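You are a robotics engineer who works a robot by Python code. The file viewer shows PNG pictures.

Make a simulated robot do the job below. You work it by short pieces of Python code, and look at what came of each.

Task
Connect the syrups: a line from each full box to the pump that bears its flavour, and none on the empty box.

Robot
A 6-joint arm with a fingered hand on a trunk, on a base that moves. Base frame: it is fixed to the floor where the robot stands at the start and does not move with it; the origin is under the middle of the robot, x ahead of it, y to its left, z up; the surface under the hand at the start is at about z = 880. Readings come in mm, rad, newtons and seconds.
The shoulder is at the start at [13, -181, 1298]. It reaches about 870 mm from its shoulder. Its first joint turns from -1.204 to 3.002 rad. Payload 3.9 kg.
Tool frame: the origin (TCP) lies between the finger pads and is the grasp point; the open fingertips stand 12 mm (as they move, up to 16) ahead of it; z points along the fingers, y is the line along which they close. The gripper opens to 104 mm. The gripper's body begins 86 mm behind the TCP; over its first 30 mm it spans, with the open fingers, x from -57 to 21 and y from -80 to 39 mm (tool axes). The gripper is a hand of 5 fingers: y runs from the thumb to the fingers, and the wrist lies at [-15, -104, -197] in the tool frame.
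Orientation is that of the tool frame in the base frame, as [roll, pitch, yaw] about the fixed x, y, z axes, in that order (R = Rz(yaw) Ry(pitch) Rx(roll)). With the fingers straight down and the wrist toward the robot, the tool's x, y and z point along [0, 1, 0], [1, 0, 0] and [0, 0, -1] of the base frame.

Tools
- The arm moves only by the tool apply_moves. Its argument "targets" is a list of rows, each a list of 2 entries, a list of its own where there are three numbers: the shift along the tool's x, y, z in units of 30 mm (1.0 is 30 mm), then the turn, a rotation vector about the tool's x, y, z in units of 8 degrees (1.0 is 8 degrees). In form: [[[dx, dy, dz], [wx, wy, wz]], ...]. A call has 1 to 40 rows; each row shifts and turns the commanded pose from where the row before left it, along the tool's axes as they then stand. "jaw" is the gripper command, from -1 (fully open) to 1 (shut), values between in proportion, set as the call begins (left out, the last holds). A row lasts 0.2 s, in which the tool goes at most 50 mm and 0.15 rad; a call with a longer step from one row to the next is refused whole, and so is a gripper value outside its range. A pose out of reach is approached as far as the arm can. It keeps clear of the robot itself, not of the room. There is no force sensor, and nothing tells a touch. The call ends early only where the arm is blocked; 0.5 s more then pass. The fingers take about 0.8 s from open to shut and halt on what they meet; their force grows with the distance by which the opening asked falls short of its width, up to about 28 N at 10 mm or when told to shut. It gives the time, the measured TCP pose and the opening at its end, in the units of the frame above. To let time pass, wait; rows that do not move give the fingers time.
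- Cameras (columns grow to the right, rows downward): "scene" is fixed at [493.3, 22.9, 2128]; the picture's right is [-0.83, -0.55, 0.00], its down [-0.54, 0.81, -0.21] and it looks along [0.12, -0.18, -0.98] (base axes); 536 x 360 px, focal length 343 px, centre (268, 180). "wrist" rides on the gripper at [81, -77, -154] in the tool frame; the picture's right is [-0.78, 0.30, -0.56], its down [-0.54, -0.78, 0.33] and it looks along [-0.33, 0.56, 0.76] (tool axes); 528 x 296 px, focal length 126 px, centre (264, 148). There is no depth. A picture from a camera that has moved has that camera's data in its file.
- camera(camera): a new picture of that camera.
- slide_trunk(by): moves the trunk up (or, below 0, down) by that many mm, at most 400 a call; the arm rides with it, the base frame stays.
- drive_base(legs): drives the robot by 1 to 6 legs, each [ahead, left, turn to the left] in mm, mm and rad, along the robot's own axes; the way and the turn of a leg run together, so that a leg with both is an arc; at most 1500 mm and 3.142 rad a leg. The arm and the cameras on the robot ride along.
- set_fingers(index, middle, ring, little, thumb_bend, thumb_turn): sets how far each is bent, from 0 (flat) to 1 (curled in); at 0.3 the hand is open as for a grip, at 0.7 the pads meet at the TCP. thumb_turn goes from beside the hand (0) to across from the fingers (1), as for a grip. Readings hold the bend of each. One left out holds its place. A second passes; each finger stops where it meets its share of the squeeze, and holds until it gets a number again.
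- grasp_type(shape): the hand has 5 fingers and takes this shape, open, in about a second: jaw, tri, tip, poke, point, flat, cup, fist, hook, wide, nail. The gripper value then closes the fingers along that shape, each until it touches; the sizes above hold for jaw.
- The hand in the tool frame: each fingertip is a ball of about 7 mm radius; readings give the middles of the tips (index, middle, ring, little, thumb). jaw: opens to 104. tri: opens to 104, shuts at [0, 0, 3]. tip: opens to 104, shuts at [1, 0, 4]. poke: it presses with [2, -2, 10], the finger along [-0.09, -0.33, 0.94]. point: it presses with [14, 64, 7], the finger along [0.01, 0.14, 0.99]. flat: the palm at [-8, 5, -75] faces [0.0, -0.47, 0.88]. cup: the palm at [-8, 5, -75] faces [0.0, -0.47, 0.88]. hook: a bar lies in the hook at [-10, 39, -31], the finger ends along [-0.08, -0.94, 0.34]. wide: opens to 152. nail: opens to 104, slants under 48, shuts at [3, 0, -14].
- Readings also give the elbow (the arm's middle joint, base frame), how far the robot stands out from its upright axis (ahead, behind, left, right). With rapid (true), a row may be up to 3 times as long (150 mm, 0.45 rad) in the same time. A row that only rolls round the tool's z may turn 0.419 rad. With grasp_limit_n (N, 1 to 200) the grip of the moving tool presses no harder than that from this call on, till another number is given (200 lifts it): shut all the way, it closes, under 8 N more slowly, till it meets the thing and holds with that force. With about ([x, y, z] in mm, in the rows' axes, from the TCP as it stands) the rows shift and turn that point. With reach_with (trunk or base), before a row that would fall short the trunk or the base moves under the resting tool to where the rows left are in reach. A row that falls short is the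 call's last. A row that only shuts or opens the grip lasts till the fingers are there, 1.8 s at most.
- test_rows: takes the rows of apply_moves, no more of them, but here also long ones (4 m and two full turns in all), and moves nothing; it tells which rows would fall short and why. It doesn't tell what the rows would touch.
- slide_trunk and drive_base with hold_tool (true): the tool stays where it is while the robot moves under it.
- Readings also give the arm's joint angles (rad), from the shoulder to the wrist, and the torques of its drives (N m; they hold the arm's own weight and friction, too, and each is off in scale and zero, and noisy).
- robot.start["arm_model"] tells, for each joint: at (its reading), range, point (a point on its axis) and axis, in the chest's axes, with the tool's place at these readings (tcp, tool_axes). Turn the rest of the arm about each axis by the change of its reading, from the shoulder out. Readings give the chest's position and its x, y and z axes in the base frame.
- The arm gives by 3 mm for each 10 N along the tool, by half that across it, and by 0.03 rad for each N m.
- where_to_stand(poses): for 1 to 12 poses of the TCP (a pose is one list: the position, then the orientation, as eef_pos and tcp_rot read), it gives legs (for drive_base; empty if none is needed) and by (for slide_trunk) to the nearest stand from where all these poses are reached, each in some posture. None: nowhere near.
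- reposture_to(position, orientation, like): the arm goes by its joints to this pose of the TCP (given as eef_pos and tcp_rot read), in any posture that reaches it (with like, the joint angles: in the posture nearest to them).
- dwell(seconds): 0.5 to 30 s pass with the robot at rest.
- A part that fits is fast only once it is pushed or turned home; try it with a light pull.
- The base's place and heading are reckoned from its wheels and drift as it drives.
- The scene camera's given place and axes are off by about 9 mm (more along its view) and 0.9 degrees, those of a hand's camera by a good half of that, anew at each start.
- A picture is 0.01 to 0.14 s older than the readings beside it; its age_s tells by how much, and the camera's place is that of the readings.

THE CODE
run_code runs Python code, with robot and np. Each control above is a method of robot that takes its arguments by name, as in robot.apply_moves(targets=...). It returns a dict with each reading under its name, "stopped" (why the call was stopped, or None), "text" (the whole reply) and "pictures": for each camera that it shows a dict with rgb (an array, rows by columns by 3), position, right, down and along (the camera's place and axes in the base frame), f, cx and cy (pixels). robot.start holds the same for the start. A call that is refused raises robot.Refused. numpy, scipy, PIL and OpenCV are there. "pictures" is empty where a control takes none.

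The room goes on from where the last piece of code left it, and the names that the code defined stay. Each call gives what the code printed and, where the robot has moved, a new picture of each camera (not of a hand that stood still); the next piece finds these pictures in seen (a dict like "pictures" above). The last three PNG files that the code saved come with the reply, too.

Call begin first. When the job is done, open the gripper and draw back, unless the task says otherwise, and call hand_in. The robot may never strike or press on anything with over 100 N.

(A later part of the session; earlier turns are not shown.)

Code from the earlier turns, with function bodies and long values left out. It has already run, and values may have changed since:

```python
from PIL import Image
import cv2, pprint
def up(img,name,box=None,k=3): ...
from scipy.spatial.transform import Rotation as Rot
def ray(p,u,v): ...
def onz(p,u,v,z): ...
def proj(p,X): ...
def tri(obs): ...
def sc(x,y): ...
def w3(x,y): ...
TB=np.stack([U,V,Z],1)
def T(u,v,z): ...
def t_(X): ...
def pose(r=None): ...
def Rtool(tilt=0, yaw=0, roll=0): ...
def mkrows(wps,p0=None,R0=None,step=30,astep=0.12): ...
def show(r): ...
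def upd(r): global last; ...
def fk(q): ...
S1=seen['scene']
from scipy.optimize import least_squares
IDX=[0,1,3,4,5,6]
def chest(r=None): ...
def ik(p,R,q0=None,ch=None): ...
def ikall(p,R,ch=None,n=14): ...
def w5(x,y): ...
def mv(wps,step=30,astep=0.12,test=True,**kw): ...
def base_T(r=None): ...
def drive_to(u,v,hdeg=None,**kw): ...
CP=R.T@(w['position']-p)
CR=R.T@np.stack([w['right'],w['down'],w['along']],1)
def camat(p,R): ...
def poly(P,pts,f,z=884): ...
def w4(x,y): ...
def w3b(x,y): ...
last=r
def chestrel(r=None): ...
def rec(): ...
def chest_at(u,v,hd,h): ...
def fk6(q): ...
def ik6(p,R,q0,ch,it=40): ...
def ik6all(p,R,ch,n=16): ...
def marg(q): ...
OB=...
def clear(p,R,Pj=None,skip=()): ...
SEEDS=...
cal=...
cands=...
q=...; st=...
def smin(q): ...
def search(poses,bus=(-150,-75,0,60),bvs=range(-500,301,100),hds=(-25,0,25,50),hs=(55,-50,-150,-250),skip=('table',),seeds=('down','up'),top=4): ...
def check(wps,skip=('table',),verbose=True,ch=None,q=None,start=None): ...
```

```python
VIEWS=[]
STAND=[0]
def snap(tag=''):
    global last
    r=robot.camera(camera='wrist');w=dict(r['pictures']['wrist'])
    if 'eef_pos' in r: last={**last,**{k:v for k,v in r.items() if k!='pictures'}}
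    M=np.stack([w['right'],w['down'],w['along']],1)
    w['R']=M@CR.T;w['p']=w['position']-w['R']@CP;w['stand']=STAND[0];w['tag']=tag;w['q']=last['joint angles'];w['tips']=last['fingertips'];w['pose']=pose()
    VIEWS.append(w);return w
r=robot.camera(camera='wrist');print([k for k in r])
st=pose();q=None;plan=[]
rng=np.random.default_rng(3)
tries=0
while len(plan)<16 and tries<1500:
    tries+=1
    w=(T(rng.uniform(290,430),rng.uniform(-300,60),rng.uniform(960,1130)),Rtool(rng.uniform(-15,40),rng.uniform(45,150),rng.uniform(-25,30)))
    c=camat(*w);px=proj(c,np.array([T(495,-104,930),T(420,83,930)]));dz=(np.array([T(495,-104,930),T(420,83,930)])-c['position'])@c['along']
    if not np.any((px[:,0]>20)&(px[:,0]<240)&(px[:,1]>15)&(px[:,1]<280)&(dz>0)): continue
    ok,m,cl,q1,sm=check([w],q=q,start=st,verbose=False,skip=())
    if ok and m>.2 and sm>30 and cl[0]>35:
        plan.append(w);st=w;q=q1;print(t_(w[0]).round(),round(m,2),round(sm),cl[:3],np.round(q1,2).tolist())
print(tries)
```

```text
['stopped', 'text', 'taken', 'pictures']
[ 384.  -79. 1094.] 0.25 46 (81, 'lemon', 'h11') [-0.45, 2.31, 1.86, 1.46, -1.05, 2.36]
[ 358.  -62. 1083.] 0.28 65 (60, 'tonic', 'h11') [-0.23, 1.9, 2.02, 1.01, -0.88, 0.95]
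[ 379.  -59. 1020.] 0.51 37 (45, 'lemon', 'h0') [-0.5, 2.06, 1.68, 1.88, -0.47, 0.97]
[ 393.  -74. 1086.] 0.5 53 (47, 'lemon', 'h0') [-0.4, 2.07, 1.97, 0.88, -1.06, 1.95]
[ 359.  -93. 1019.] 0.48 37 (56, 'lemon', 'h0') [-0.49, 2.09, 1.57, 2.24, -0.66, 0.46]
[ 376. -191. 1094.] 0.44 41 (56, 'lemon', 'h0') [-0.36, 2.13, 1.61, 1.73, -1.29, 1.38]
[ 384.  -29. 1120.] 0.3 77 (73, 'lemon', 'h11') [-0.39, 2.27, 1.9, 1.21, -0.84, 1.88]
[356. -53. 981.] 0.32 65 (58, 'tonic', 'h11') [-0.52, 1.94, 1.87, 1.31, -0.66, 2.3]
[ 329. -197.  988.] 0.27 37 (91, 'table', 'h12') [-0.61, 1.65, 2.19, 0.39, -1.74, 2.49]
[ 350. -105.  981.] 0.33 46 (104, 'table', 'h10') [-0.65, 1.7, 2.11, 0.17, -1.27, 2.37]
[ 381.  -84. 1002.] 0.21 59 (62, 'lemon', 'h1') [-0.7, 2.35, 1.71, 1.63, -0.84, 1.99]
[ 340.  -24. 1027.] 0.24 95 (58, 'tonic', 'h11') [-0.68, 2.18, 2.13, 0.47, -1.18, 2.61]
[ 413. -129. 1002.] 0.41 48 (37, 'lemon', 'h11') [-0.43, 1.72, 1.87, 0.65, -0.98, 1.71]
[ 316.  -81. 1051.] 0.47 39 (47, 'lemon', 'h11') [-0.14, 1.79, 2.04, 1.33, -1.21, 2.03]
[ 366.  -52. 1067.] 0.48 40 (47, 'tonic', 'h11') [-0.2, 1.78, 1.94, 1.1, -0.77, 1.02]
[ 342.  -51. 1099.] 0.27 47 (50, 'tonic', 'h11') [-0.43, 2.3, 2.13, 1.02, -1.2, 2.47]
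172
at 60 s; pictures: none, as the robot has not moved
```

```python
def snap(tag=''):
    r=robot.camera(camera='wrist');w=dict(r['pictures']['wrist'])
    M=np.stack([w['right'],w['down'],w['along']],1)
    w['R']=M@CR.T;w['p']=w['position']-w['R']@CP;w['stand']=STAND[0];w['tag']=tag;w['q']=last['joint angles'];w['tips']=last['fingertips'];w['pose']=pose();w['chest']=chest()
    VIEWS.append(w);return w
def still(n=2,**kw):
    return upd(robot.apply_moves(targets=[[[0,0,0],[0,0,0]]]*n,**kw))
upd(robot.grasp_type(shape='tri'))
r=still(3,jaw=0.6);print(r['fingertips'])
snap()
for w in plan:
    r=mv([w])
    if r is None or r['stopped']: break
    v=snap()
    print('   err',(pose()[0]-w[0]),np.degrees(Rot.from_matrix(pose()[1]@w[1].T).as_rotvec()),'cam-derived',v['p']-pose()[0],np.degrees(Rot.from_matrix(v['R']@pose()[1].T).as_rotvec()))
def sheet(views,name,cols=4,k=1.0,crop=(0,0,330,296)):
    ims=[cv2.resize(v[crop[1]:crop[3],crop[0]:crop[2]],None,fx=k,fy=k,interpolation=cv2.INTER_CUBIC) for v in views]
    while len(ims)%cols: ims.append(ims[0]*0)
    Image.fromarray(np.vstack([np.hstack(ims[i:i+cols]) for i in range(0,len(ims),cols)])).save(name)
sheet([v['rgb'] for v in VIEWS],'a.png',cols=5)
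```

```text
t 62.6 stopped None T [ 255.8  -26.9 1182.3] w 97.1 q [0.141, 2.014, 0.0, 2.182, 1.581, -0.894, 0.728] elbowT [  67.7 -404.2 1392.1]
t 65.5 stopped None T [ 258.   -24.9 1184.3] w 20.0 q [0.129, 2.033, 0.0, 2.175, 1.592, -0.874, 0.724] elbowT [  70.  -400.8 1398. ]
[[7.7, 18.3, 4.5], [-9.5, 16.9, 4.2], [-25.8, -7.0, -55.0], [-36.0, -7.6, -61.7], [-0.1, -17.7, 2.5]]
t 68.7 stopped None T [ 383.6  -75.9 1093.4] w 20.0 q [-0.443, 2.325, 0.0, 1.871, 1.464, -1.052, 2.367] elbowT [ 101.2 -279.2 1434.2]
   err [ 0.9  2.6 -0.2] [-0.1 -0.2  0.3] cam-derived [ 0.7 -1.2  1.8] [-0.   0.2 -0. ]
t 72.1 stopped None T [ 358.5  -64.4 1082.1] w 20.0 q [-0.223, 1.901, 0.0, 2.028, 1.011, -0.895, 0.953] elbowT [ 106.5 -377.5 1344.8]
   err [-0.4 -2.  -0.4] [ 0.1  0.2 -0.2] cam-derived [-0.6 -0.1  1.6] [-0.1 -0.2 -0. ]
t 74.6 stopped None T [ 378.3  -58.7 1019.6] w 20.0 q [-0.476, 2.046, 0.0, 1.698, 1.831, -0.489, 1.0] elbowT [ 122.2 -332.1 1365.1]
   err [-0.9  0.8 -0.4] [-0.  -0.2  0.4] cam-derived [0.  0.1 3.9] [ 0.1 -0.   0. ]
t 76.8 stopped None T [ 393.2  -75.3 1086.5] w 20.0 q [-0.393, 2.077, 0.0, 1.981, 0.887, -1.07, 1.958] elbowT [ 114.2 -334.1 1384.5]
   err [ 0.  -1.6  0.2] [ 0.1  0.  -0.2] cam-derived [-0.6  1.6  1.8] [-0.1 -0.   0. ]
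t 79.4 stopped None T [ 358.9  -91.7 1019.1] w 20.0 q [-0.48, 2.089, 0.0, 1.59, 2.218, -0.665, 0.49] elbowT [ 121.6 -324.  1374.7]
   err [0.5 1.6 0.2] [-0.   0.1  0.1] cam-derived [ 1.1 -0.8  3.2] [-0. -0.  0.]
t 81.5 stopped None T [ 373.7 -191.8 1093.8] w 20.0 q [-0.339, 2.122, 0.0, 1.63, 1.723, -1.309, 1.395] elbowT [ 105.6 -332.6 1399.2]
   err [-2.2  0.   0.3] [ 0.1 -0.1 -0.2] cam-derived [3.5 0.6 1.9] [-0.2  0.   0.1]
t 83.6 stopped None T [ 384.7  -28.9 1120.7] w 20.0 q [-0.382, 2.281, 0.0, 1.906, 1.22, -0.84, 1.876] elbowT [  93.6 -295.  1432.8]
   err [ 0.9 -0.6  0.7] [-0.2  0.1  0.2] cam-derived [0.2 0.8 1.8] [-0.2 -0.2  0. ]
t 85.7 stopped None T [355.9 -52.8 979.5] w 20.0 q [-0.508, 1.93, 0.0, 1.887, 1.288, -0.674, 2.318] elbowT [ 124.1 -355.8 1330. ]
   err [-0.4  0.2 -1.1] [ 0.1 -0.3 -0.2] cam-derived [ 1. -1.  2.] [-0.1  0.1 -0. ]
t 88.5 stopped None T [ 329.8 -198.5  988.3] w 20.0 q [-0.602, 1.656, 0.0, 2.199, 0.4, -1.745, 2.482] elbowT [ 108.9 -400.  1250.8]
   err [ 0.1 -1.4  0.2] [-0.2  0.2  0.2] cam-derived [-0.6  2.6  0.6] [-0.   0.1  0.1]
t 89.8 stopped None T [ 349.7 -103.2  981.5] w 20.0 q [-0.656, 1.738, 0.0, 2.122, 0.19, -1.293, 2.402] elbowT [ 117.1 -387.5 1272.5]
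   err [0.5 1.9 0.3] [-0.3  0.2 -0.4] cam-derived [-0.2  0.1  1. ] [-0.1 -0.2 -0. ]
t 91.5 stopped None T [ 382.9  -83.4 1000.8] w 20.0 q [-0.691, 2.351, 0.0, 1.716, 1.634, -0.841, 1.986] elbowT [ 126.3 -239.1 1404.6]
   err [ 2.4 -0.2 -0.7] [ 0.5 -0.1  0.2] cam-derived [0.3 1.4 1.9] [ 0.   0.1 -0.1]
t 93.8 stopped None T [ 337.6  -24.7 1026.6] w 20.0 q [-0.667, 2.187, 0.0, 2.15, 0.478, -1.199, 2.611] elbowT [ 129.9 -282.8 1374.2]
   err [-3.   0.1 -0.1] [-0.1  0.2 -0.1] cam-derived [-0.1 -0.5  1.2] [ 0.  -0.1  0. ]
t 95.3 stopped None T [ 414.1 -129.1 1002.9] w 20.0 q [-0.41, 1.712, 0.0, 1.88, 0.648, -1.004, 1.707] elbowT [ 114.6 -396.9 1276.6]
   err [ 0.7 -0.   0.9] [-0.1 -0.1  0.3] cam-derived [-0.3  0.8  1.1] [-0.  -0.1 -0.2]
t 97.6 stopped None T [ 317.   -82.2 1051.6] w 20.0 q [-0.141, 1.803, 0.0, 2.044, 1.333, -1.203, 2.046] elbowT [ 107.6 -392.9 1318.7]
   err [ 0.5 -1.   1. ] [ 0.5 -0.1 -0.3] cam-derived [ 1.5 -0.3  1.1] [-0.1 -0.1  0. ]
t 100.1 stopped None T [ 366.5  -50.8 1066.3] w 20.0 q [-0.216, 1.812, 0.0, 1.951, 1.093, -0.761, 1.051] elbowT [ 108.6 -390.6 1315. ]
   err [ 1.1  0.7 -0.4] [-0.5 -0.1  0.1] cam-derived [-1.9  1.5  0.3] [0.  0.1 0.1]
t 103.2 stopped None T [ 340.6  -50.4 1096.5] w 20.0 q [-0.422, 2.314, 0.0, 2.143, 1.03, -1.197, 2.473] elbowT [  98.  -282.7 1435. ]
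   err [-1.5  0.9 -2.3] [0.2 0.2 0.1] cam-derived [0.2 0.6 3.4] [-0.2  0.   0.1]
at 103 s; pictures: scene, wrist, a.png
```

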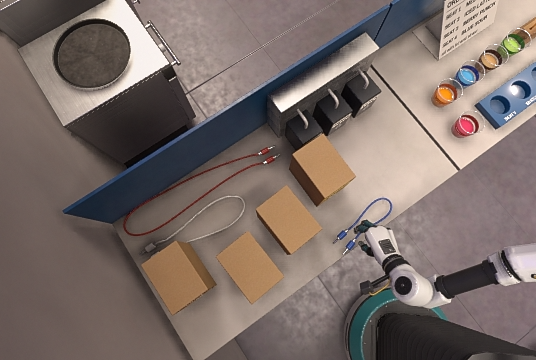

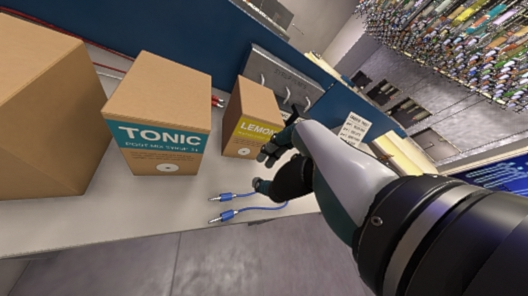

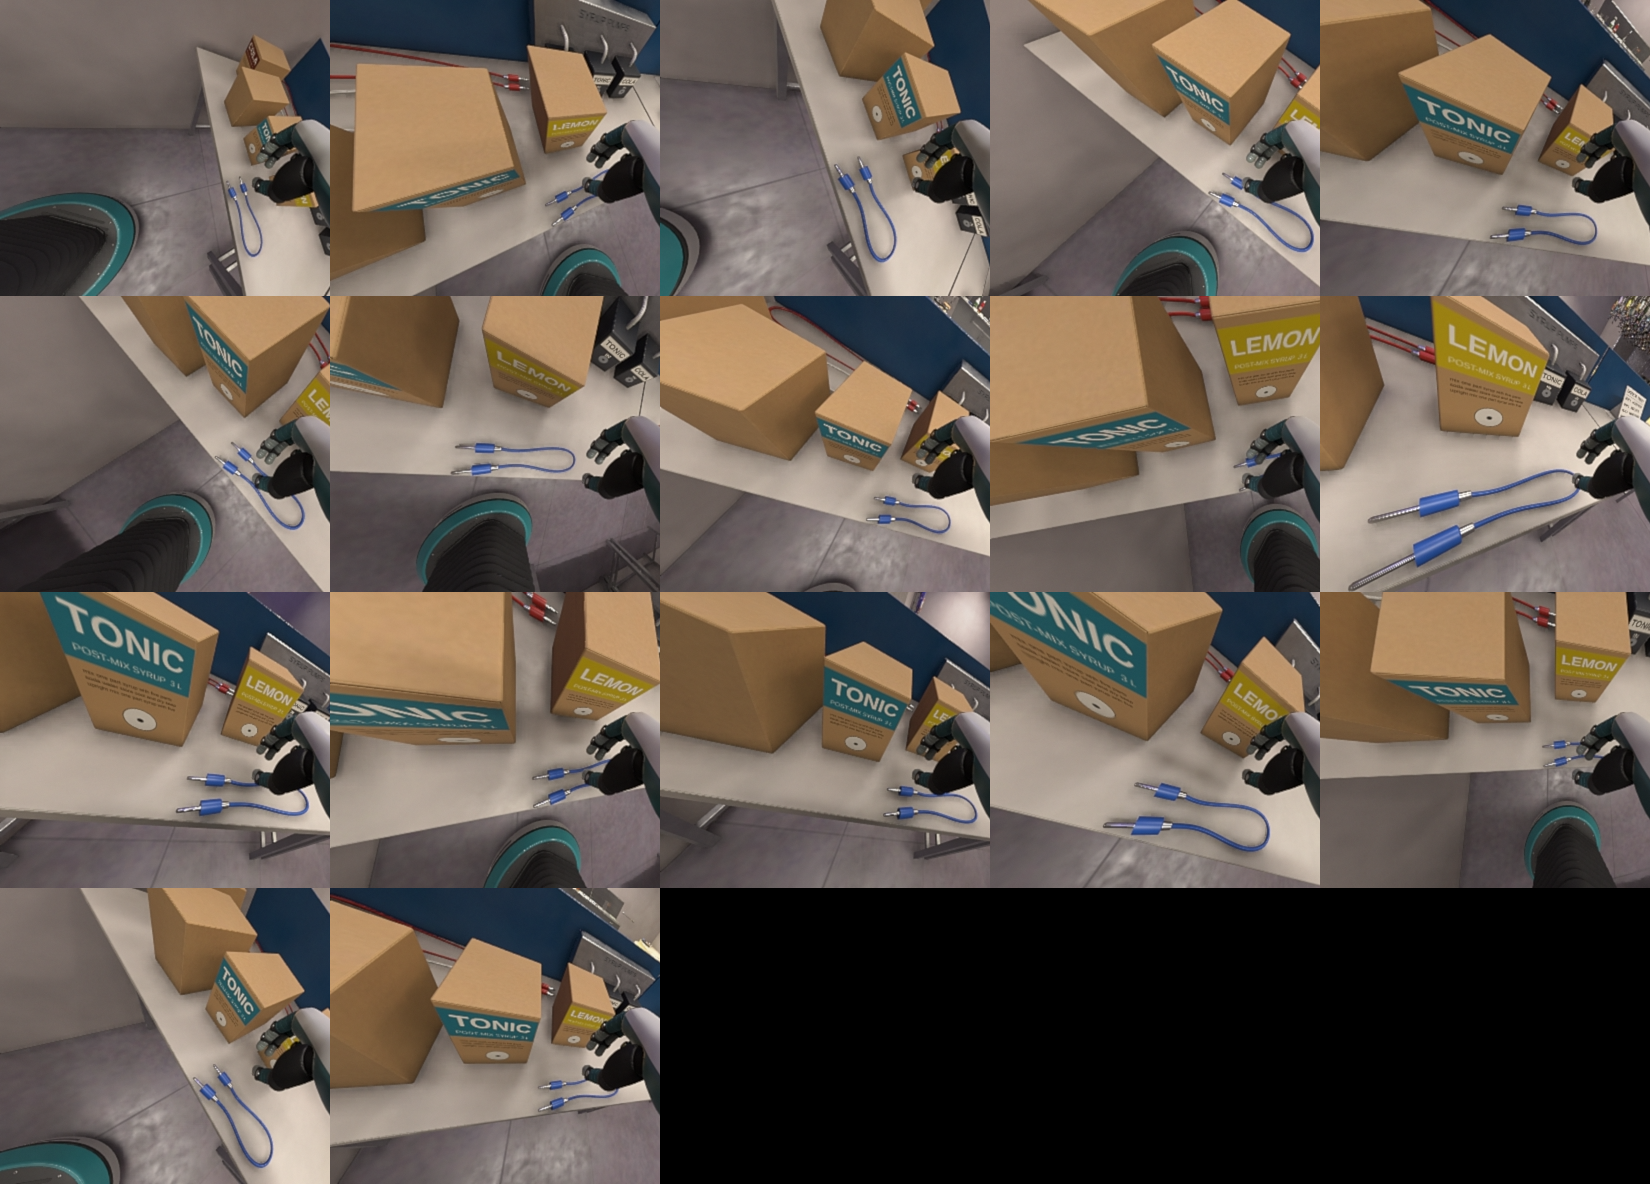

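```python
ds=[];rs=[]
for v in VIEWS:
    p,R=v['pose'];ds.append(R.T@(v['position']-p));rs.append(R.T@np.stack([v['right'],v['down'],v['along']],1))
print(np.mean(ds,0).round(2).tolist(),np.std(ds,0));CR=Rot.from_matrix(rs).mean().as_matrix();print(np.round(CR,3).tolist())
CP=np.array([80.8,-76.8,-153.8])
for v in VIEWS:
    M=Rot.from_matrix(np.stack([v['right'],v['down'],v['along']],1)).as_matrix();v['R']=M@CR.T;v['p']=v['position']-v['R']@CP
up(VIEWS[9]['rgb'],'a.png',(20,60,320,296),5)
up(VIEWS[13]['rgb'],'b.png',(50,60,330,270),5)
```

```text
[80.99, -76.31, -153.64] [0.7 0.9 0.9]
[[-0.776, -0.535, -0.334], [0.296, -0.777, 0.556], [-0.557, 0.333, 0.761]]
at 103 s; pictures: a.png, b.png
```

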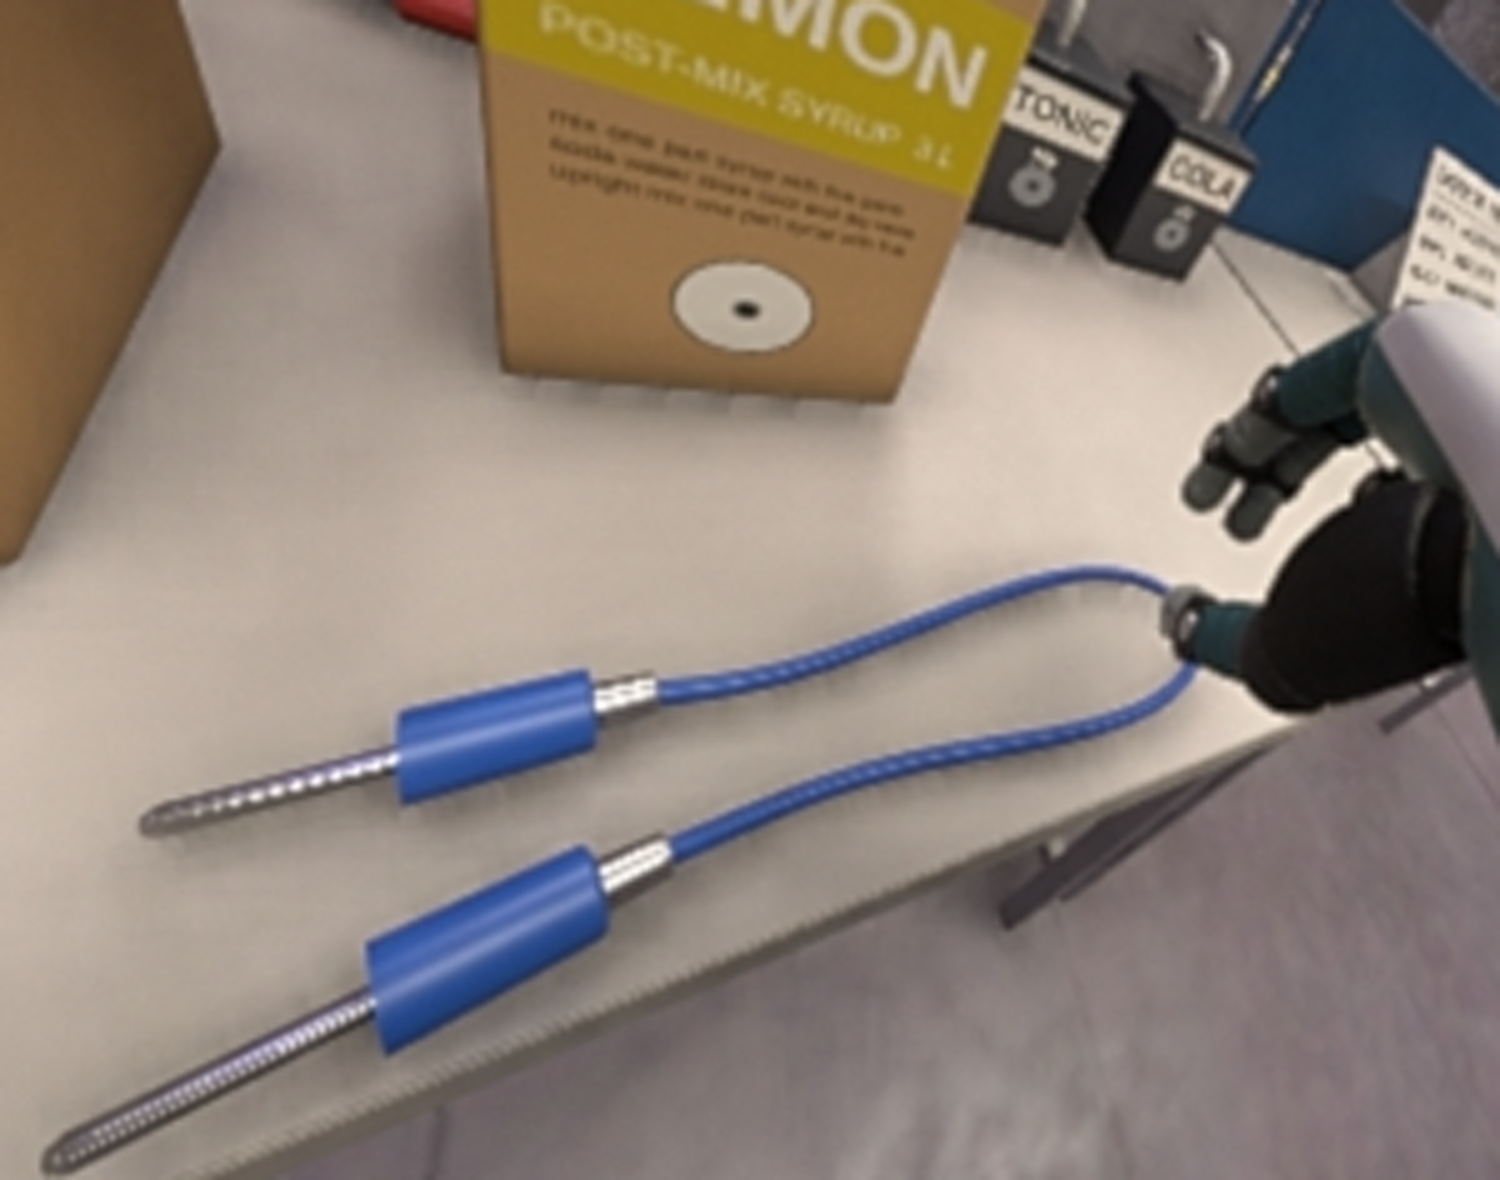

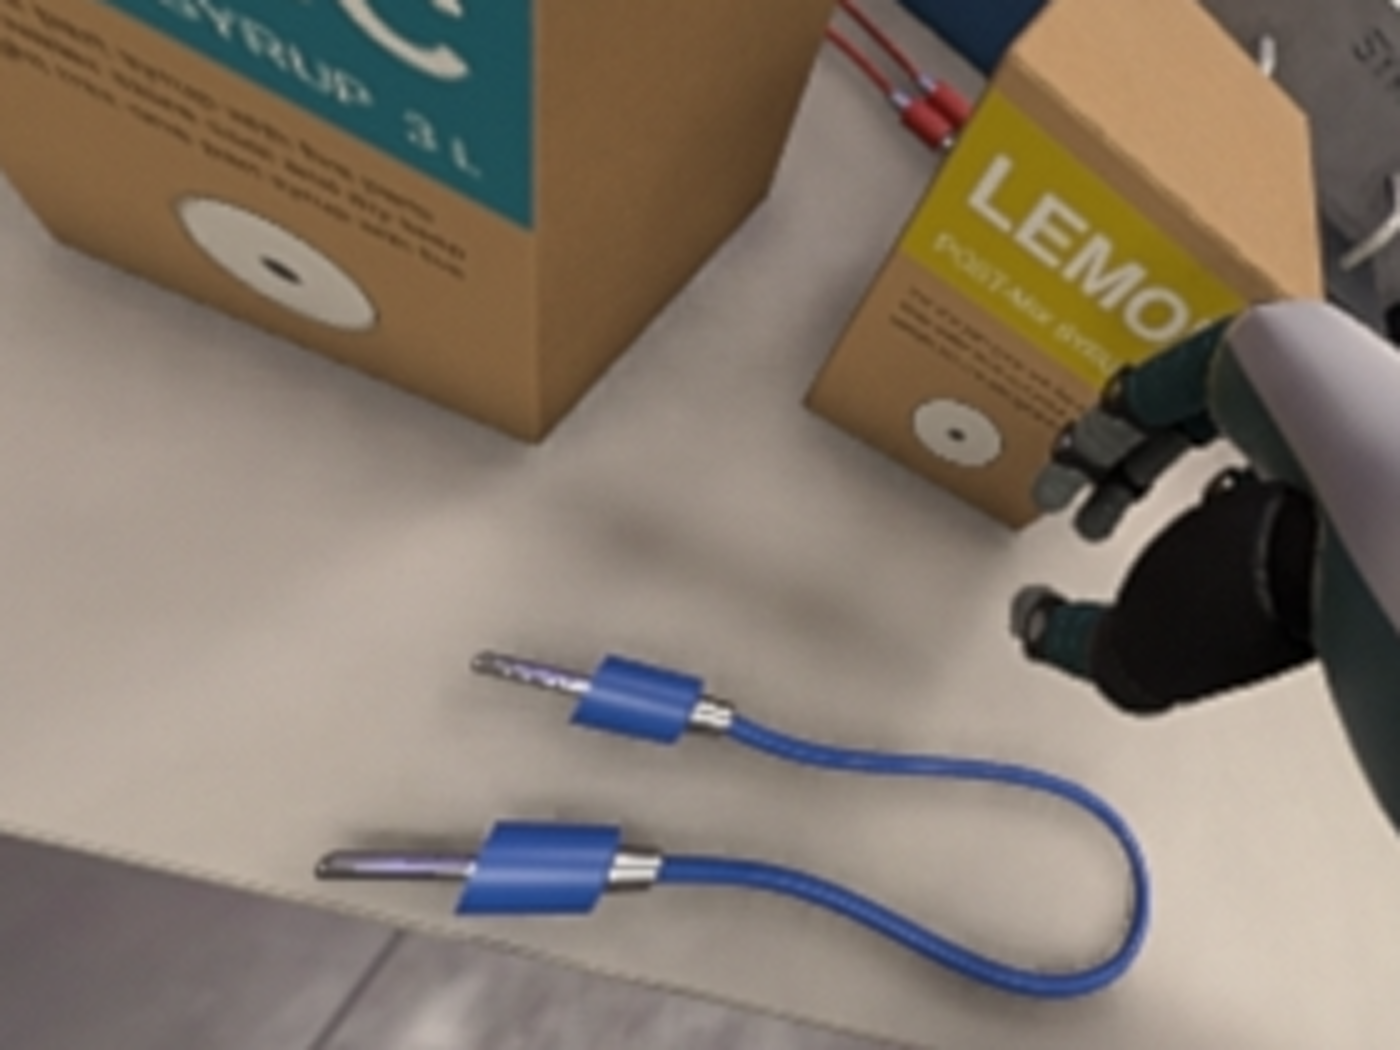

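```python
from scipy.ndimage import map_coordinates,gaussian_filter
HM=np.zeros((296,528),np.uint8)
cv2.fillPoly(HM,[np.array([[250,150],[265,125],[305,114],[345,135],[400,168],[528,175],[528,296],[345,296],[340,250],[305,210],[240,228],[238,185]],np.int32)],1)
CAL=dict(dp=np.zeros(3),dr=np.zeros(3),f=126.,cx=263.5,cy=147.5)
def rv2(r): return cv2.Rodrigues(np.asarray(r,float))[0]
def camT(cal=None):
    cal=cal or CAL
    return CP+cal['dp'],CR@rv2(cal['dr'])
def cam(v,cal=None,d=None):
    # camera in table frame
    cal=cal or CAL;cp,cr=camT(cal)
    if d is None: d=v.get('d',np.zeros(6))
    R=rv2(d[3:])@TB.T@v['R'];p=t_(v['p'])+d[:3]
    M=R@cr
    return dict(position=p+R@cp,right=M[:,0],down=M[:,1],along=M[:,2],f=cal['f'],cx=cal['cx'],cy=cal['cy'],p=p,R=R)
# boxes: front-centre u, v, yaw ; local coords: a depth, b left, c up
G=dict(W=121.,D=171.,H=191.,z0=880.)
BX={'lemon':np.array([496.,-103,0]),'tonic':np.array([420.,83,np.radians(3)]),'empty':np.array([374.,260,np.radians(3)]),'cola':np.array([477.,461,0.])}
def bR(b): c,s_=np.cos(b[2]),np.sin(b[2]);return np.array([[c,-s_,0],[s_,c,0],[0,0,1]])
def bpt(b,L,g): 
    L=np.asarray(L,float);return (L*[g['D'],g['W'],g['H']])@bR(b).T+[b[0],b[1],g['z0']]
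EDG=[]
for ax in range(3):
    o=[i for i in range(3) if i!=ax]
    for i in (0,1):
        for j in (0,1):
            a=np.zeros(3);a[o[0]]=i;a[o[1]]=j;b=a.copy();b[ax]=1
            EDG.append((a-[0,.5,0],b-[0,.5,0]))
def hidden(c,X,bx,g):
    o=c['position'];h=np.zeros(len(X),bool)
    for b in bx.values():
        R=bR(b);oo=(o-[b[0],b[1],g['z0']])@R;dd=(X-o)@R
        a=np.array([.6,-g['W']/2+.6,-5]);bb=np.array([g['D']-.6,g['W']/2-.6,g['H']-.6])
        t1=(a-oo)/dd;t2=(bb-oo)/dd;tn=np.minimum(t1,t2).max(1);tf=np.maximum(t1,t2).min(1)
        h|=(tn<tf)&(tn<.999)&(tf>0)
    return h
def lin(img): return (img.astype(np.float32)/255)
def findedge(img,px,n,rng_=3.,thr=.03):
    ss=np.arange(-rng_-1,rng_+1.01,.25)
    P=px[:,None,:]+ss[None,:,None]*n[:,None,:];tg=np.stack([-n[:,1],n[:,0]],1)
    prof=0
    for o in (-1,0,1):
        Q=P+o*tg[:,None,:]
        prof=prof+np.stack([map_coordinates(img[...,k],[Q[...,1],Q[...,0]],order=1,mode='nearest') for k in range(3)],-1)/3
    g=np.linalg.norm(prof[:,6:]-prof[:,:-6],axis=2);s2=ss[3:-3]
    i=g.argmax(1);ok=(i>1)&(i<g.shape[1]-2)&(g.max(1)>thr)
    off=np.zeros(len(px))
    for k in np.where(ok)[0]:
        a=max(0,i[k]-4);b=i[k]+5;wv=np.maximum(0,g[k,a:b]-.6*g[k,i[k]]);off[k]=(wv*s2[a:b]).sum()/wv.sum()
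    return px+off[:,None]*n,ok,g.max(1)
def inimg(c,X,px,mask=HM):
    z=(X-c['position'])@c['along']
    ok=(z>20)&(px[:,0]>4)&(px[:,0]<523)&(px[:,1]>4)&(px[:,1]<291)
    ii=np.where(ok)[0];ok[ii]=mask[px[ii,1].astype(int),px[ii,0].astype(int)]==0
    return ok
def boxobs(v,names,rng_=3.,bx=None,g=None,thr=.05):
    bx=bx or BX;g=g or G;c=cam(v);img=lin(v['rgb']);out=[]
    for nm in names:
        Ls=[];Ds=[]
        for a,b in EDG:
            for t in np.linspace(.08,.92,10): Ls.append(a+(b-a)*t);Ds.append(b-a)
        Ls=np.array(Ls);Ds=np.array(Ds);X=bpt(bx[nm],Ls,g);px=proj(c,X)
        ok=inimg(c,X,px)&~hidden(c,X,bx,g)
        if not ok.any(): continue
        Ls,Ds,px=Ls[ok],Ds[ok],px[ok]
        d=proj(c,bpt(bx[nm],Ls+.01*Ds,g))-px;d/=np.linalg.norm(d,axis=1)[:,None];n=np.stack([-d[:,1],d[:,0]],1)
        e,ok,gm=findedge(img,px,n,rng_,thr)
        out.append((nm,Ls[ok],e[ok],n[ok]))
    return out
def drawbox(v,k=3,bx=None,g=None,crop=(0,0,400,296),extra=()):
    bx=bx or BX;g=g or G;c=cam(v);im=cv2.resize(v['rgb'],None,fx=k,fy=k,interpolation=cv2.INTER_CUBIC)
    for nm in bx:
        for a,b in EDG:
            X=bpt(bx[nm],a+(b-a)*np.linspace(0,1,15)[:,None],g);px=proj(c,X);ok=inimg(c,X,px)&~hidden(c,X,bx,g)
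            for u_,v_ in px[ok]: cv2.circle(im,(int((u_+.5)*k),int((v_+.5)*k)),1,(0,255,0),-1)
    for X in extra:
        for u_,v_ in np.atleast_2d(proj(c,X)): cv2.circle(im,(int((u_+.5)*k),int((v_+.5)*k)),1,(255,0,255),-1)
    return im[crop[1]*k:crop[3]*k,crop[0]*k:crop[2]*k]
Image.fromarray(np.vstack([np.hstack([drawbox(VIEWS[i],2) for i in ii]) for ii in [(1,4),(9,16)]])).save('a.png')
```

```text
at 103 s; pictures: a.png
```

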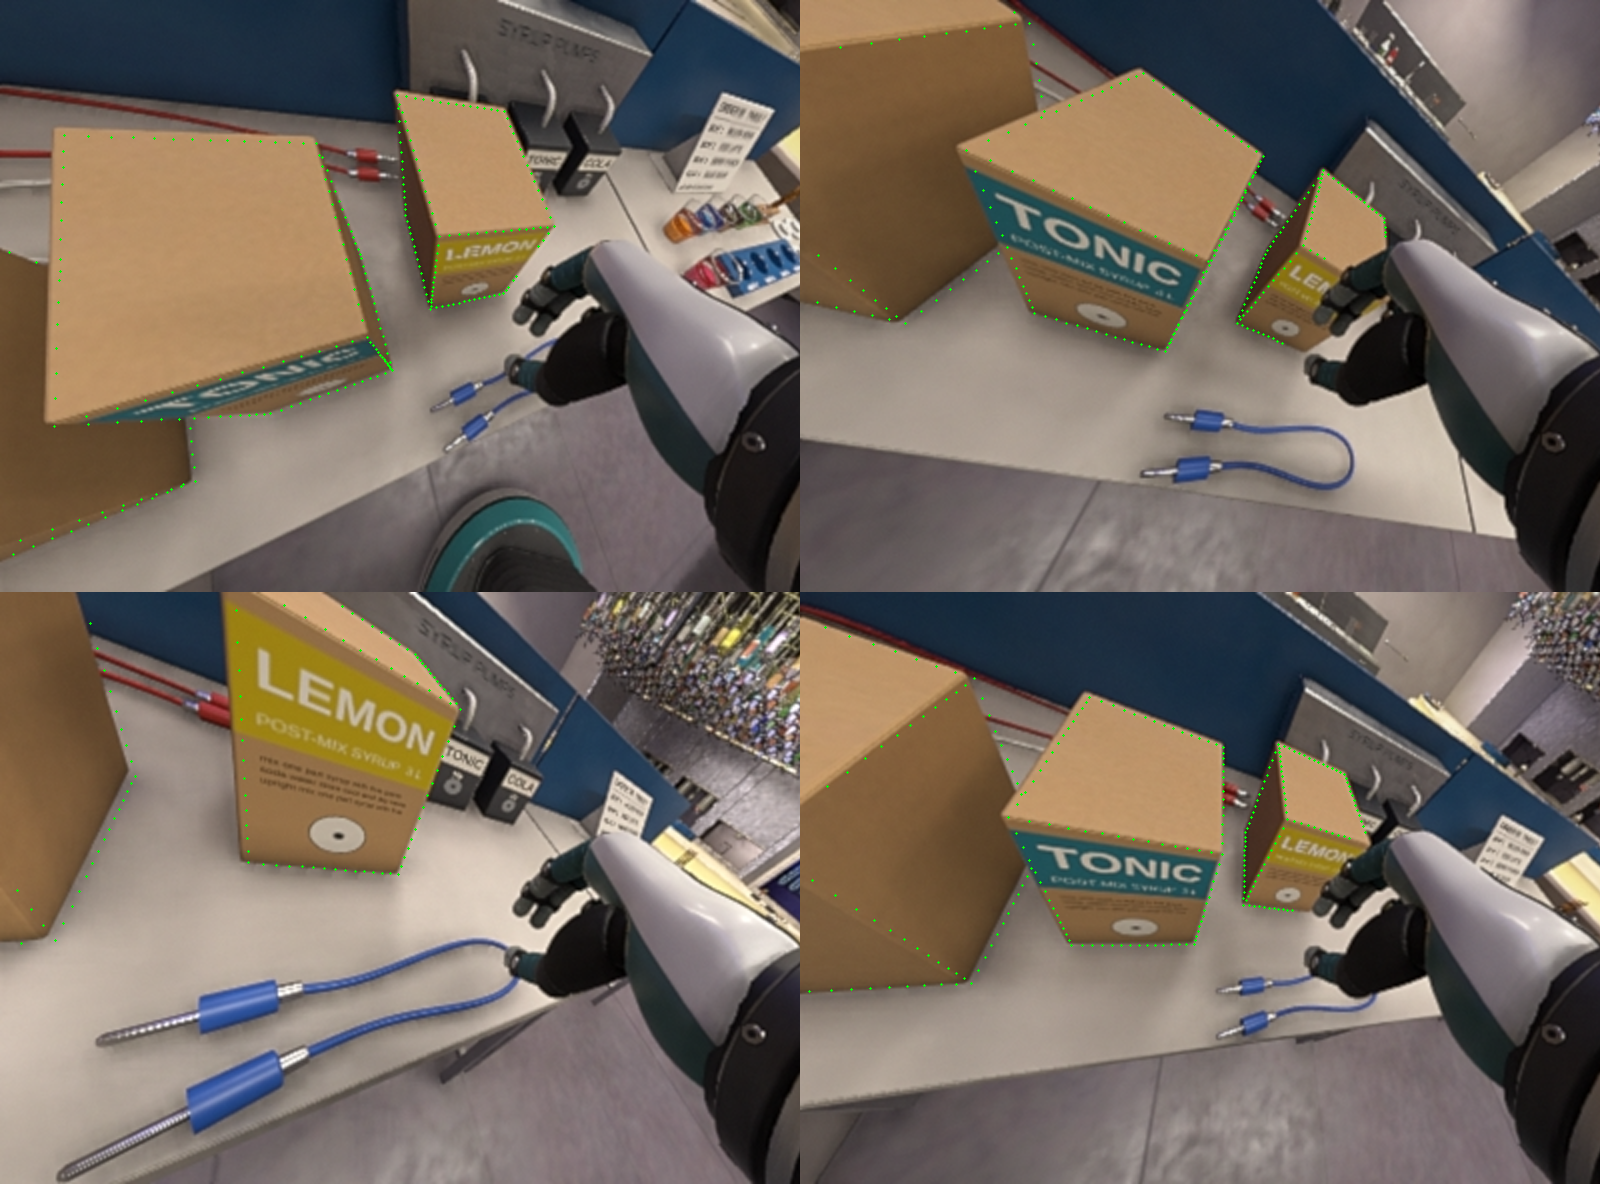

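```python
def bundle(views,names,rng_,perview=False,intr=False):
    global CAL,G
    obs=[boxobs(v,names,rng_) for v in views]
    def unpack(x):
        cal=dict(dp=x[0:3],dr=x[3:6]*.01,f=x[6],cx=x[7],cy=x[8]);g=dict(W=x[9],D=x[10],H=x[11],z0=x[12])
        bx={nm:x[13+3*i:16+3*i]*[1,1,.01] for i,nm in enumerate(names)}
        o=13+3*len(names);ds=x[o:].reshape(-1,6)*[1,1,1,.01,.01,.01] if perview else np.zeros((len(views),6))
        return cal,g,bx,ds
    x0=np.r_[CAL['dp'],CAL['dr']*100,CAL['f'],CAL['cx'],CAL['cy'],G['W'],G['D'],G['H'],G['z0'],np.concatenate([BX[n]*[1,1,100] for n in names])]
    if perview: x0=np.r_[x0,np.concatenate([v.get('d',np.zeros(6))*[1,1,1,100,100,100] for v in views])]
    def f(x):
        cal,g,bx,ds=unpack(x);res=[]
        for v,ob,d in zip(views,obs,ds):
            c=cam(v,cal,d)
            for nm,L,e,n in ob:
                r=((proj(c,bpt(bx[nm],L,g))-e)*n).sum(1)/.5
                res.append(np.sign(r)*np.sqrt(np.log1p(r*r)))
        sg=1. if intr else .01
        res.append([(cal['f']-126)/sg,(cal['cx']-263.5)/sg,(cal['cy']-147.5)/sg]);res.append(cal['dp']/6)
        if perview: res.append((ds/[.5,.5,.5,.0015,.0015,.0015]).ravel())
        return np.concatenate(res)
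    o=least_squares(f,x0,method='lm',max_nfev=len(x0)*8)
    CAL,G,bx,ds=unpack(o.x);BX.update(bx)
    if perview:
        for v,d in zip(views,ds): v['d']=d
    rr=np.concatenate([((proj(cam(v),bpt(BX[nm],L,G))-e)*n).sum(1) for v,ob in zip(views,obs) for nm,L,e,n in ob])
    print(len(rr),'med %.2f'%np.median(np.abs(rr)),'dp',CAL['dp'],'dr',np.degrees(CAL['dr']).round(2).tolist(),'f %.2f %.2f %.2f'%(CAL['f'],CAL['cx'],CAL['cy']),{k:round(a,1) for k,a in G.items()},{k:(b[:2].round(1).tolist(),round(np.degrees(b[2]),1)) for k,b in BX.items()})
    return o
names=['lemon','tonic','empty']
for rg in (6,4,3,2): bundle(VIEWS,names,rg)
o=bundle(VIEWS,names,2,intr=True)
o=bundle(VIEWS,names,2,True,True)
print(np.std([v['d']*[1,1,1,1000,1000,1000] for v in VIEWS],0))
cov=np.linalg.inv(o.jac.T@o.jac);print(np.sqrt(np.diag(cov))[:19].round(2).tolist())
Image.fromarray(np.vstack([np.hstack([drawbox(VIEWS[i],2) for i in ii]) for ii in [(1,4),(9,16)]])).save('a.png')
```

```text
2362 med 0.43 dp [-3.7  1.3  3.3] dr [-0.22, 0.03, 0.19] f 126.00 263.50 147.50 {'W': np.float64(123.5), 'D': np.float64(175.9), 'H': np.float64(187.6), 'z0': np.float64(880.6)} {'lemon': ([494.0, -105.1], np.float64(-0.4)), 'tonic': ([420.9, 81.0], np.float64(3.0)), 'empty': ([372.4, 258.8], np.float64(3.6)), 'cola': ([477.0, 461.0], np.float64(0.0))}
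2322 med 0.39 dp [-3.8  1.2  3.7] dr [-0.2, 0.05, 0.22] f 126.00 263.50 147.50 {'W': np.float64(123.5), 'D': np.float64(176.1), 'H': np.float64(187.5), 'z0': np.float64(880.3)} {'lemon': ([493.9, -105.2], np.float64(-0.4)), 'tonic': ([421.0, 80.9], np.float64(3.0)), 'empty': ([372.4, 258.7], np.float64(3.6)), 'cola': ([477.0, 461.0], np.float64(0.0))}
2307 med 0.38 dp [-3.8  1.1  3.7] dr [-0.19, 0.05, 0.21] f 126.00 263.50 147.50 {'W': np.float64(123.5), 'D': np.float64(176.1), 'H': np.float64(187.7), 'z0': np.float64(880.2)} {'lemon': ([493.9, -105.1], np.float64(-0.4)), 'tonic': ([420.9, 80.9], np.float64(3.1)), 'empty': ([372.4, 258.8], np.float64(3.7)), 'cola': ([477.0, 461.0], np.float64(0.0))}
2258 med 0.35 dp [-3.8  1.   3.9] dr [-0.17, 0.07, 0.21] f 126.00 263.50 147.50 {'W': np.float64(123.5), 'D': np.float64(176.1), 'H': np.float64(187.8), 'z0': np.float64(880.0)} {'lemon': ([493.8, -105.1], np.float64(-0.4)), 'tonic': ([420.9, 80.9], np.float64(3.1)), 'empty': ([372.4, 258.7], np.float64(3.8)), 'cola': ([477.0, 461.0], np.float64(0.0))}
2256 med 0.33 dp [-3.4  0.9  4.4] dr [-0.09, 0.03, 0.22] f 126.23 263.15 147.33 {'W': np.float64(123.4), 'D': np.float64(175.9), 'H': np.float64(187.6), 'z0': np.float64(880.1)} {'lemon': ([493.5, -105.0], np.float64(-0.5)), 'tonic': ([420.9, 80.9], np.float64(3.1)), 'empty': ([372.6, 258.5], np.float64(3.8)), 'cola': ([477.0, 461.0], np.float64(0.0))}
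2256 med 0.16 dp [-3.   1.3  2.5] dr [-0.02, 0.04, 0.03] f 126.47 263.40 147.14 {'W': np.float64(123.7), 'D': np.float64(175.1), 'H': np.float64(188.8), 'z0': np.float64(879.9)} {'lemon': ([494.9, -104.7], np.float64(-0.3)), 'tonic': ([421.2, 81.4], np.float64(3.2)), 'empty': ([372.7, 259.3], np.float64(3.8)), 'cola': ([477.0, 461.0], np.float64(0.0))}
[0.5 0.5 0.5 1.3 1.4 1.6]
[0.39, 0.36, 0.57, 0.1, 0.09, 0.12, 0.13, 0.14, 0.14, 0.26, 0.42, 0.41, 0.61, 0.44, 0.39, 0.17, 0.39, 0.45, 0.16]
at 103 s; pictures: a.png
```

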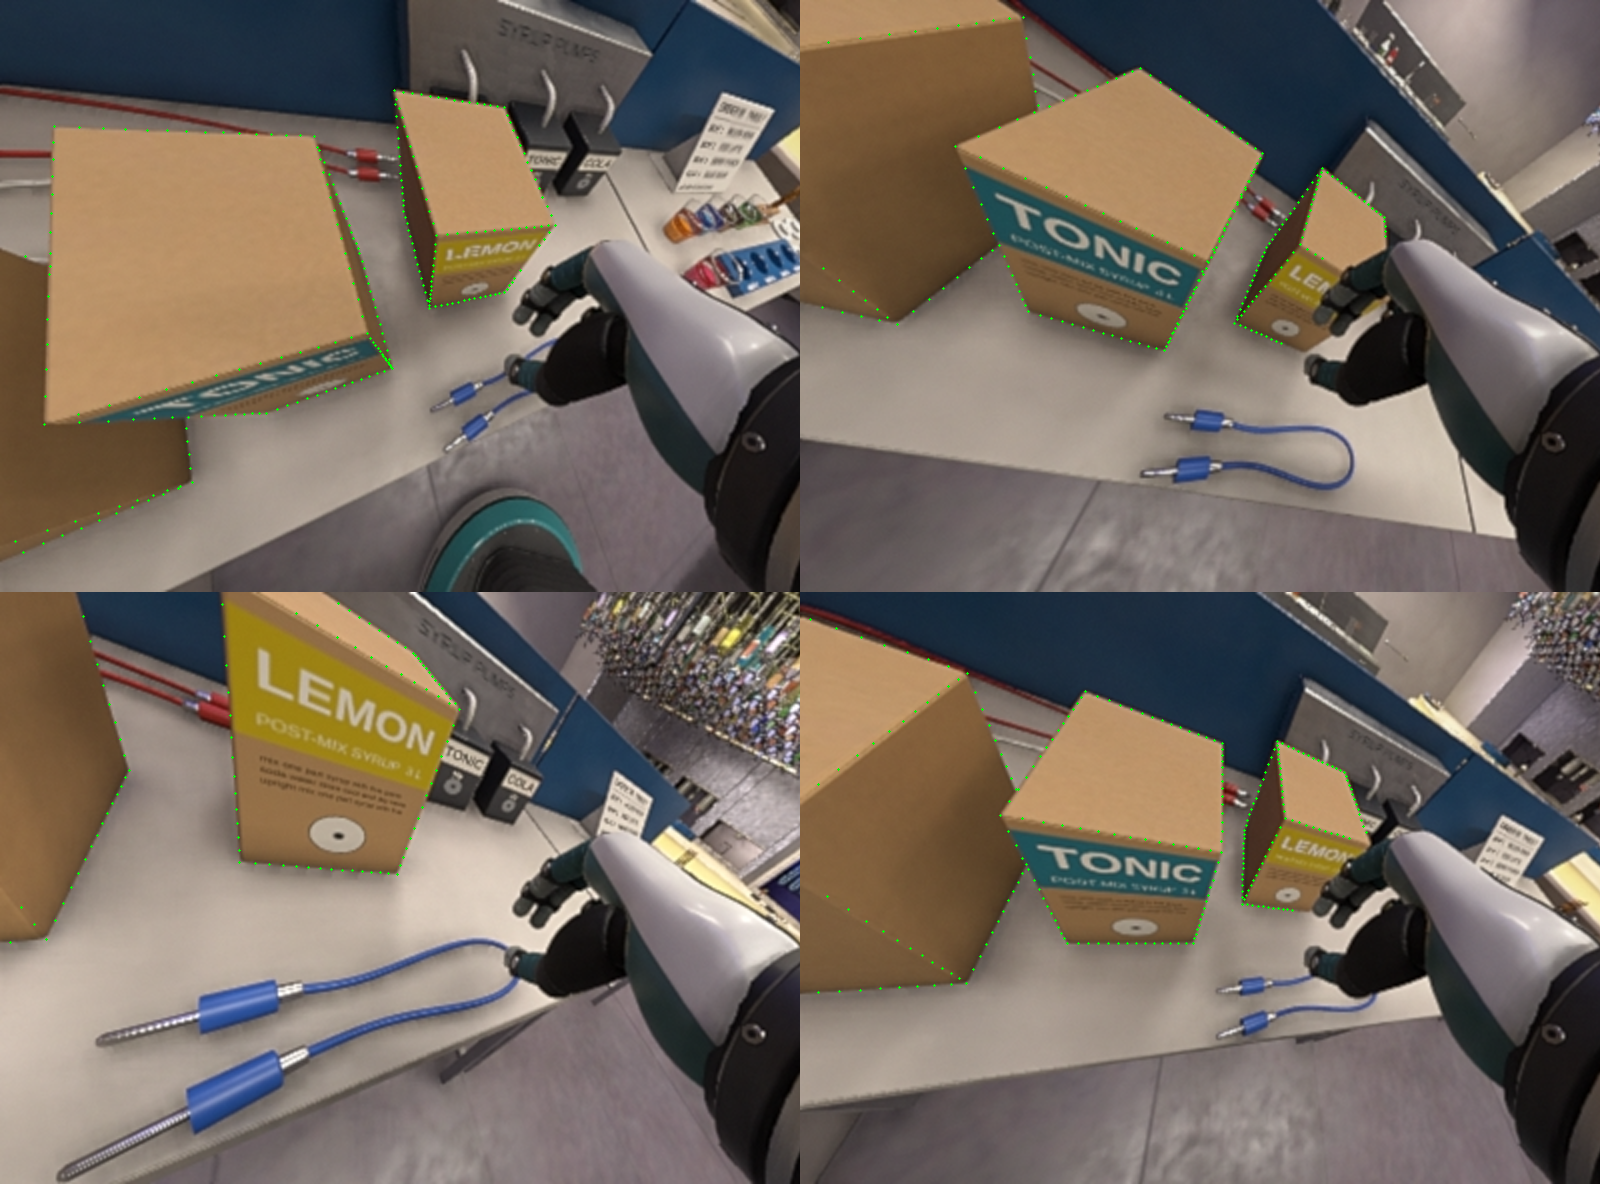

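```python
o=bundle(VIEWS,names,1.5,True,True)
def rect(v,O,ex,ey,xr,yr,res=.25):
    xs=np.arange(xr[0],xr[1],res);ys=np.arange(yr[0],yr[1],res)
    X=np.asarray(O,float)+xs[None,:,None]*np.asarray(ex,float)+ys[:,None,None]*np.asarray(ey,float)
    px=proj(cam(v),X).astype(np.float32)
    return cv2.remap(v['rgb'],px[...,0],px[...,1],cv2.INTER_CUBIC)
def face(v,nm,res=.25):
    b=BX[nm];R=bR(b);return rect(v,[b[0],b[1],G['z0']],-R[:,1],[0,0,-1],(-40,40),(-80,0),res)
ims=[face(VIEWS[i],n) for i,n in [(9,'lemon'),(8,'lemon'),(13,'lemon'),(10,'lemon'),(10,'tonic'),(13,'tonic'),(12,'tonic'),(4,'tonic')]]
for im in ims:
    g=im.astype(float);m=((g[...,2]/g[...,0])>.75).astype(np.uint8);m=cv2.morphologyEx(m,cv2.MORPH_OPEN,np.ones((7,7)))
    cs=max(cv2.findContours(m,cv2.RETR_EXTERNAL,cv2.CHAIN_APPROX_NONE)[0],key=len);(x,y),(a,b),_=cv2.fitEllipse(cs)
    gg=gaussian_filter(g.sum(2),2);sub=gg[int(y)-30:int(y)+30,int(x)-30:int(x)+30];wv=np.maximum(0,(sub.max()+sub.min())/2-sub);yy,xx=np.mgrid[:60,:60]
    hx=(wv*xx).sum()/wv.sum()+int(x)-30;hy=(wv*yy).sum()/wv.sum()+int(y)-30
    print('disc right %.1f up %.1f dia %.1f %.1f hole %.1f %.1f dia %.1f'%(x/4-40,80-y/4,a/4,b/4,hx/4-40,80-hy/4,np.sqrt((wv>0).sum()/np.pi)/2))
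Image.fromarray(np.vstack([np.hstack(ims[:4]),np.hstack(ims[4:])])).save('a.png')
ims=[rect(VIEWS[i],[0,0,889],[0,-1,0],[-1,0,0],(0,110),(-385,-290),.25) for i in (9,13,10,6,4,12)]
Image.fromarray(np.vstack([np.hstack(ims[:3]),np.hstack(ims[3:])])).save('b.png')
```

```text
2251 med 0.15 dp [-3.2  1.5  2.2] dr [-0.02, 0.05, 0.01] f 126.41 263.49 147.09 {'W': np.float64(123.5), 'D': np.float64(174.9), 'H': np.float64(189.1), 'z0': np.float64(880.0)} {'lemon': ([494.8, -104.7], np.float64(-0.3)), 'tonic': ([421.2, 81.3], np.float64(3.2)), 'empty': ([372.6, 259.2], np.float64(3.8)), 'cola': ([477.0, 461.0], np.float64(0.0))}
disc right 0.6 up 43.8 dia 39.7 39.9 hole 0.7 43.4 dia 6.9
disc right 0.8 up 43.3 dia 38.9 39.7 hole 1.1 42.3 dia 7.6
disc right 0.6 up 43.9 dia 38.5 39.1 hole 0.9 43.1 dia 7.2
disc right 0.3 up 44.2 dia 38.8 39.1 hole 0.6 43.7 dia 6.8
disc right -0.6 up 43.9 dia 39.7 40.0 hole -0.8 43.4 dia 6.9
disc right -0.8 up 43.5 dia 38.8 39.8 hole -1.4 42.4 dia 7.3
disc right 0.0 up 43.6 dia 38.9 39.7 hole -0.0 43.0 dia 6.9
disc right -0.6 up 43.2 dia 37.4 39.1 hole -0.8 41.6 dia 8.5
at 103 s; pictures: a.png, b.png
```

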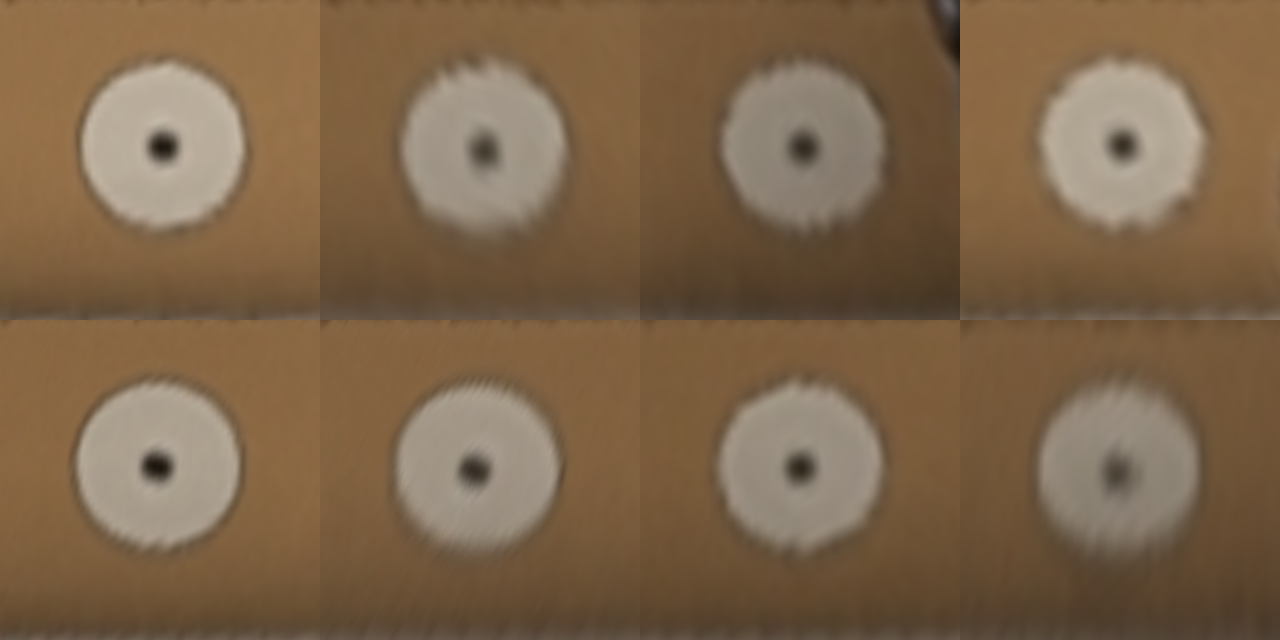

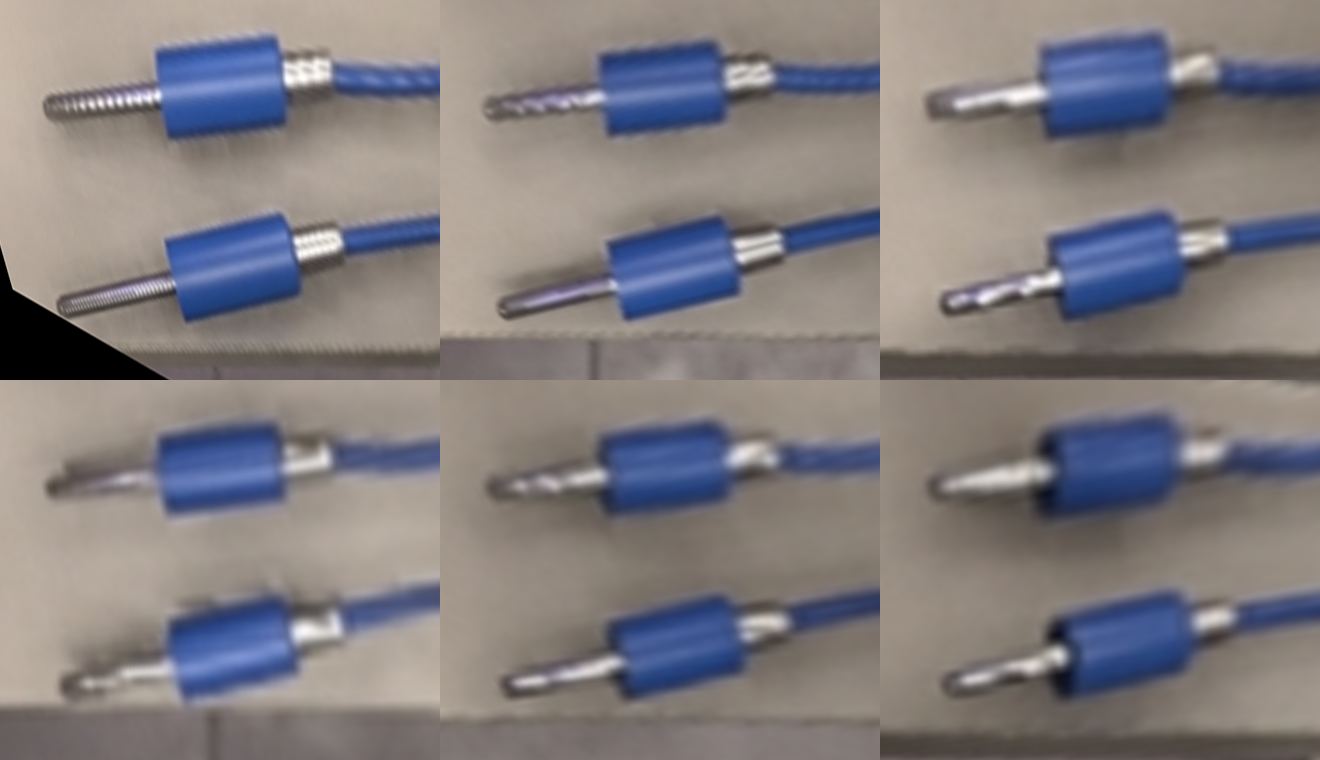

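```python
print(t_(onz(S1,372,66,880)),t_(onz(S1,458,168,880)),t_(onz(S1,467,126,920)))
OB['lemon']=([494,-167,880],[670,-42,1070]);OB['tonic']=([417,19,880],[600,153,1070]);OB['empty']=([368,197,880],[551,333,1070])
search([(T(576,-104,1040),Rtool(0,180,0)),(T(576,-104,1140),Rtool(0,180,0)),(T(500,-250,1060),Rtool(0,180,0)),(T(410,-410,1040),Rtool(0,180,0))],bus=(-300,-200,-100,0),hds=(25,50,75,100),bvs=range(-700,101,100),skip=('table','lemon'),seeds=('up','down'))
```

```text
[ 816.3 -569.8  880. ] [ 301.2 -567.   880. ] [ 407.5 -678.8  920. ]
up 0
down 3
    (0, -400, 25, 55) 0.06 65 (75, 'tonic', 'h11') [0.11, 0.43, 2.32, 1.04, -1.81, -0.51] [ 204. -655. 1061.]
    (-100, -200, 25, 55) 0.19 29 (75, 'tonic', 'h11') [-0.17, 1.46, 1.84, 1.97, -1.05, -1.05] [ 147. -644. 1314.]
    (-100, 100, 25, 55) 0.05 14 (75, 'tonic', 'h11') [0.47, 1.25, 0.6, 1.61, -1.87, -1.93] [ 187. -310. 1278.]
at 103 s; pictures: none, as the robot has not moved
```

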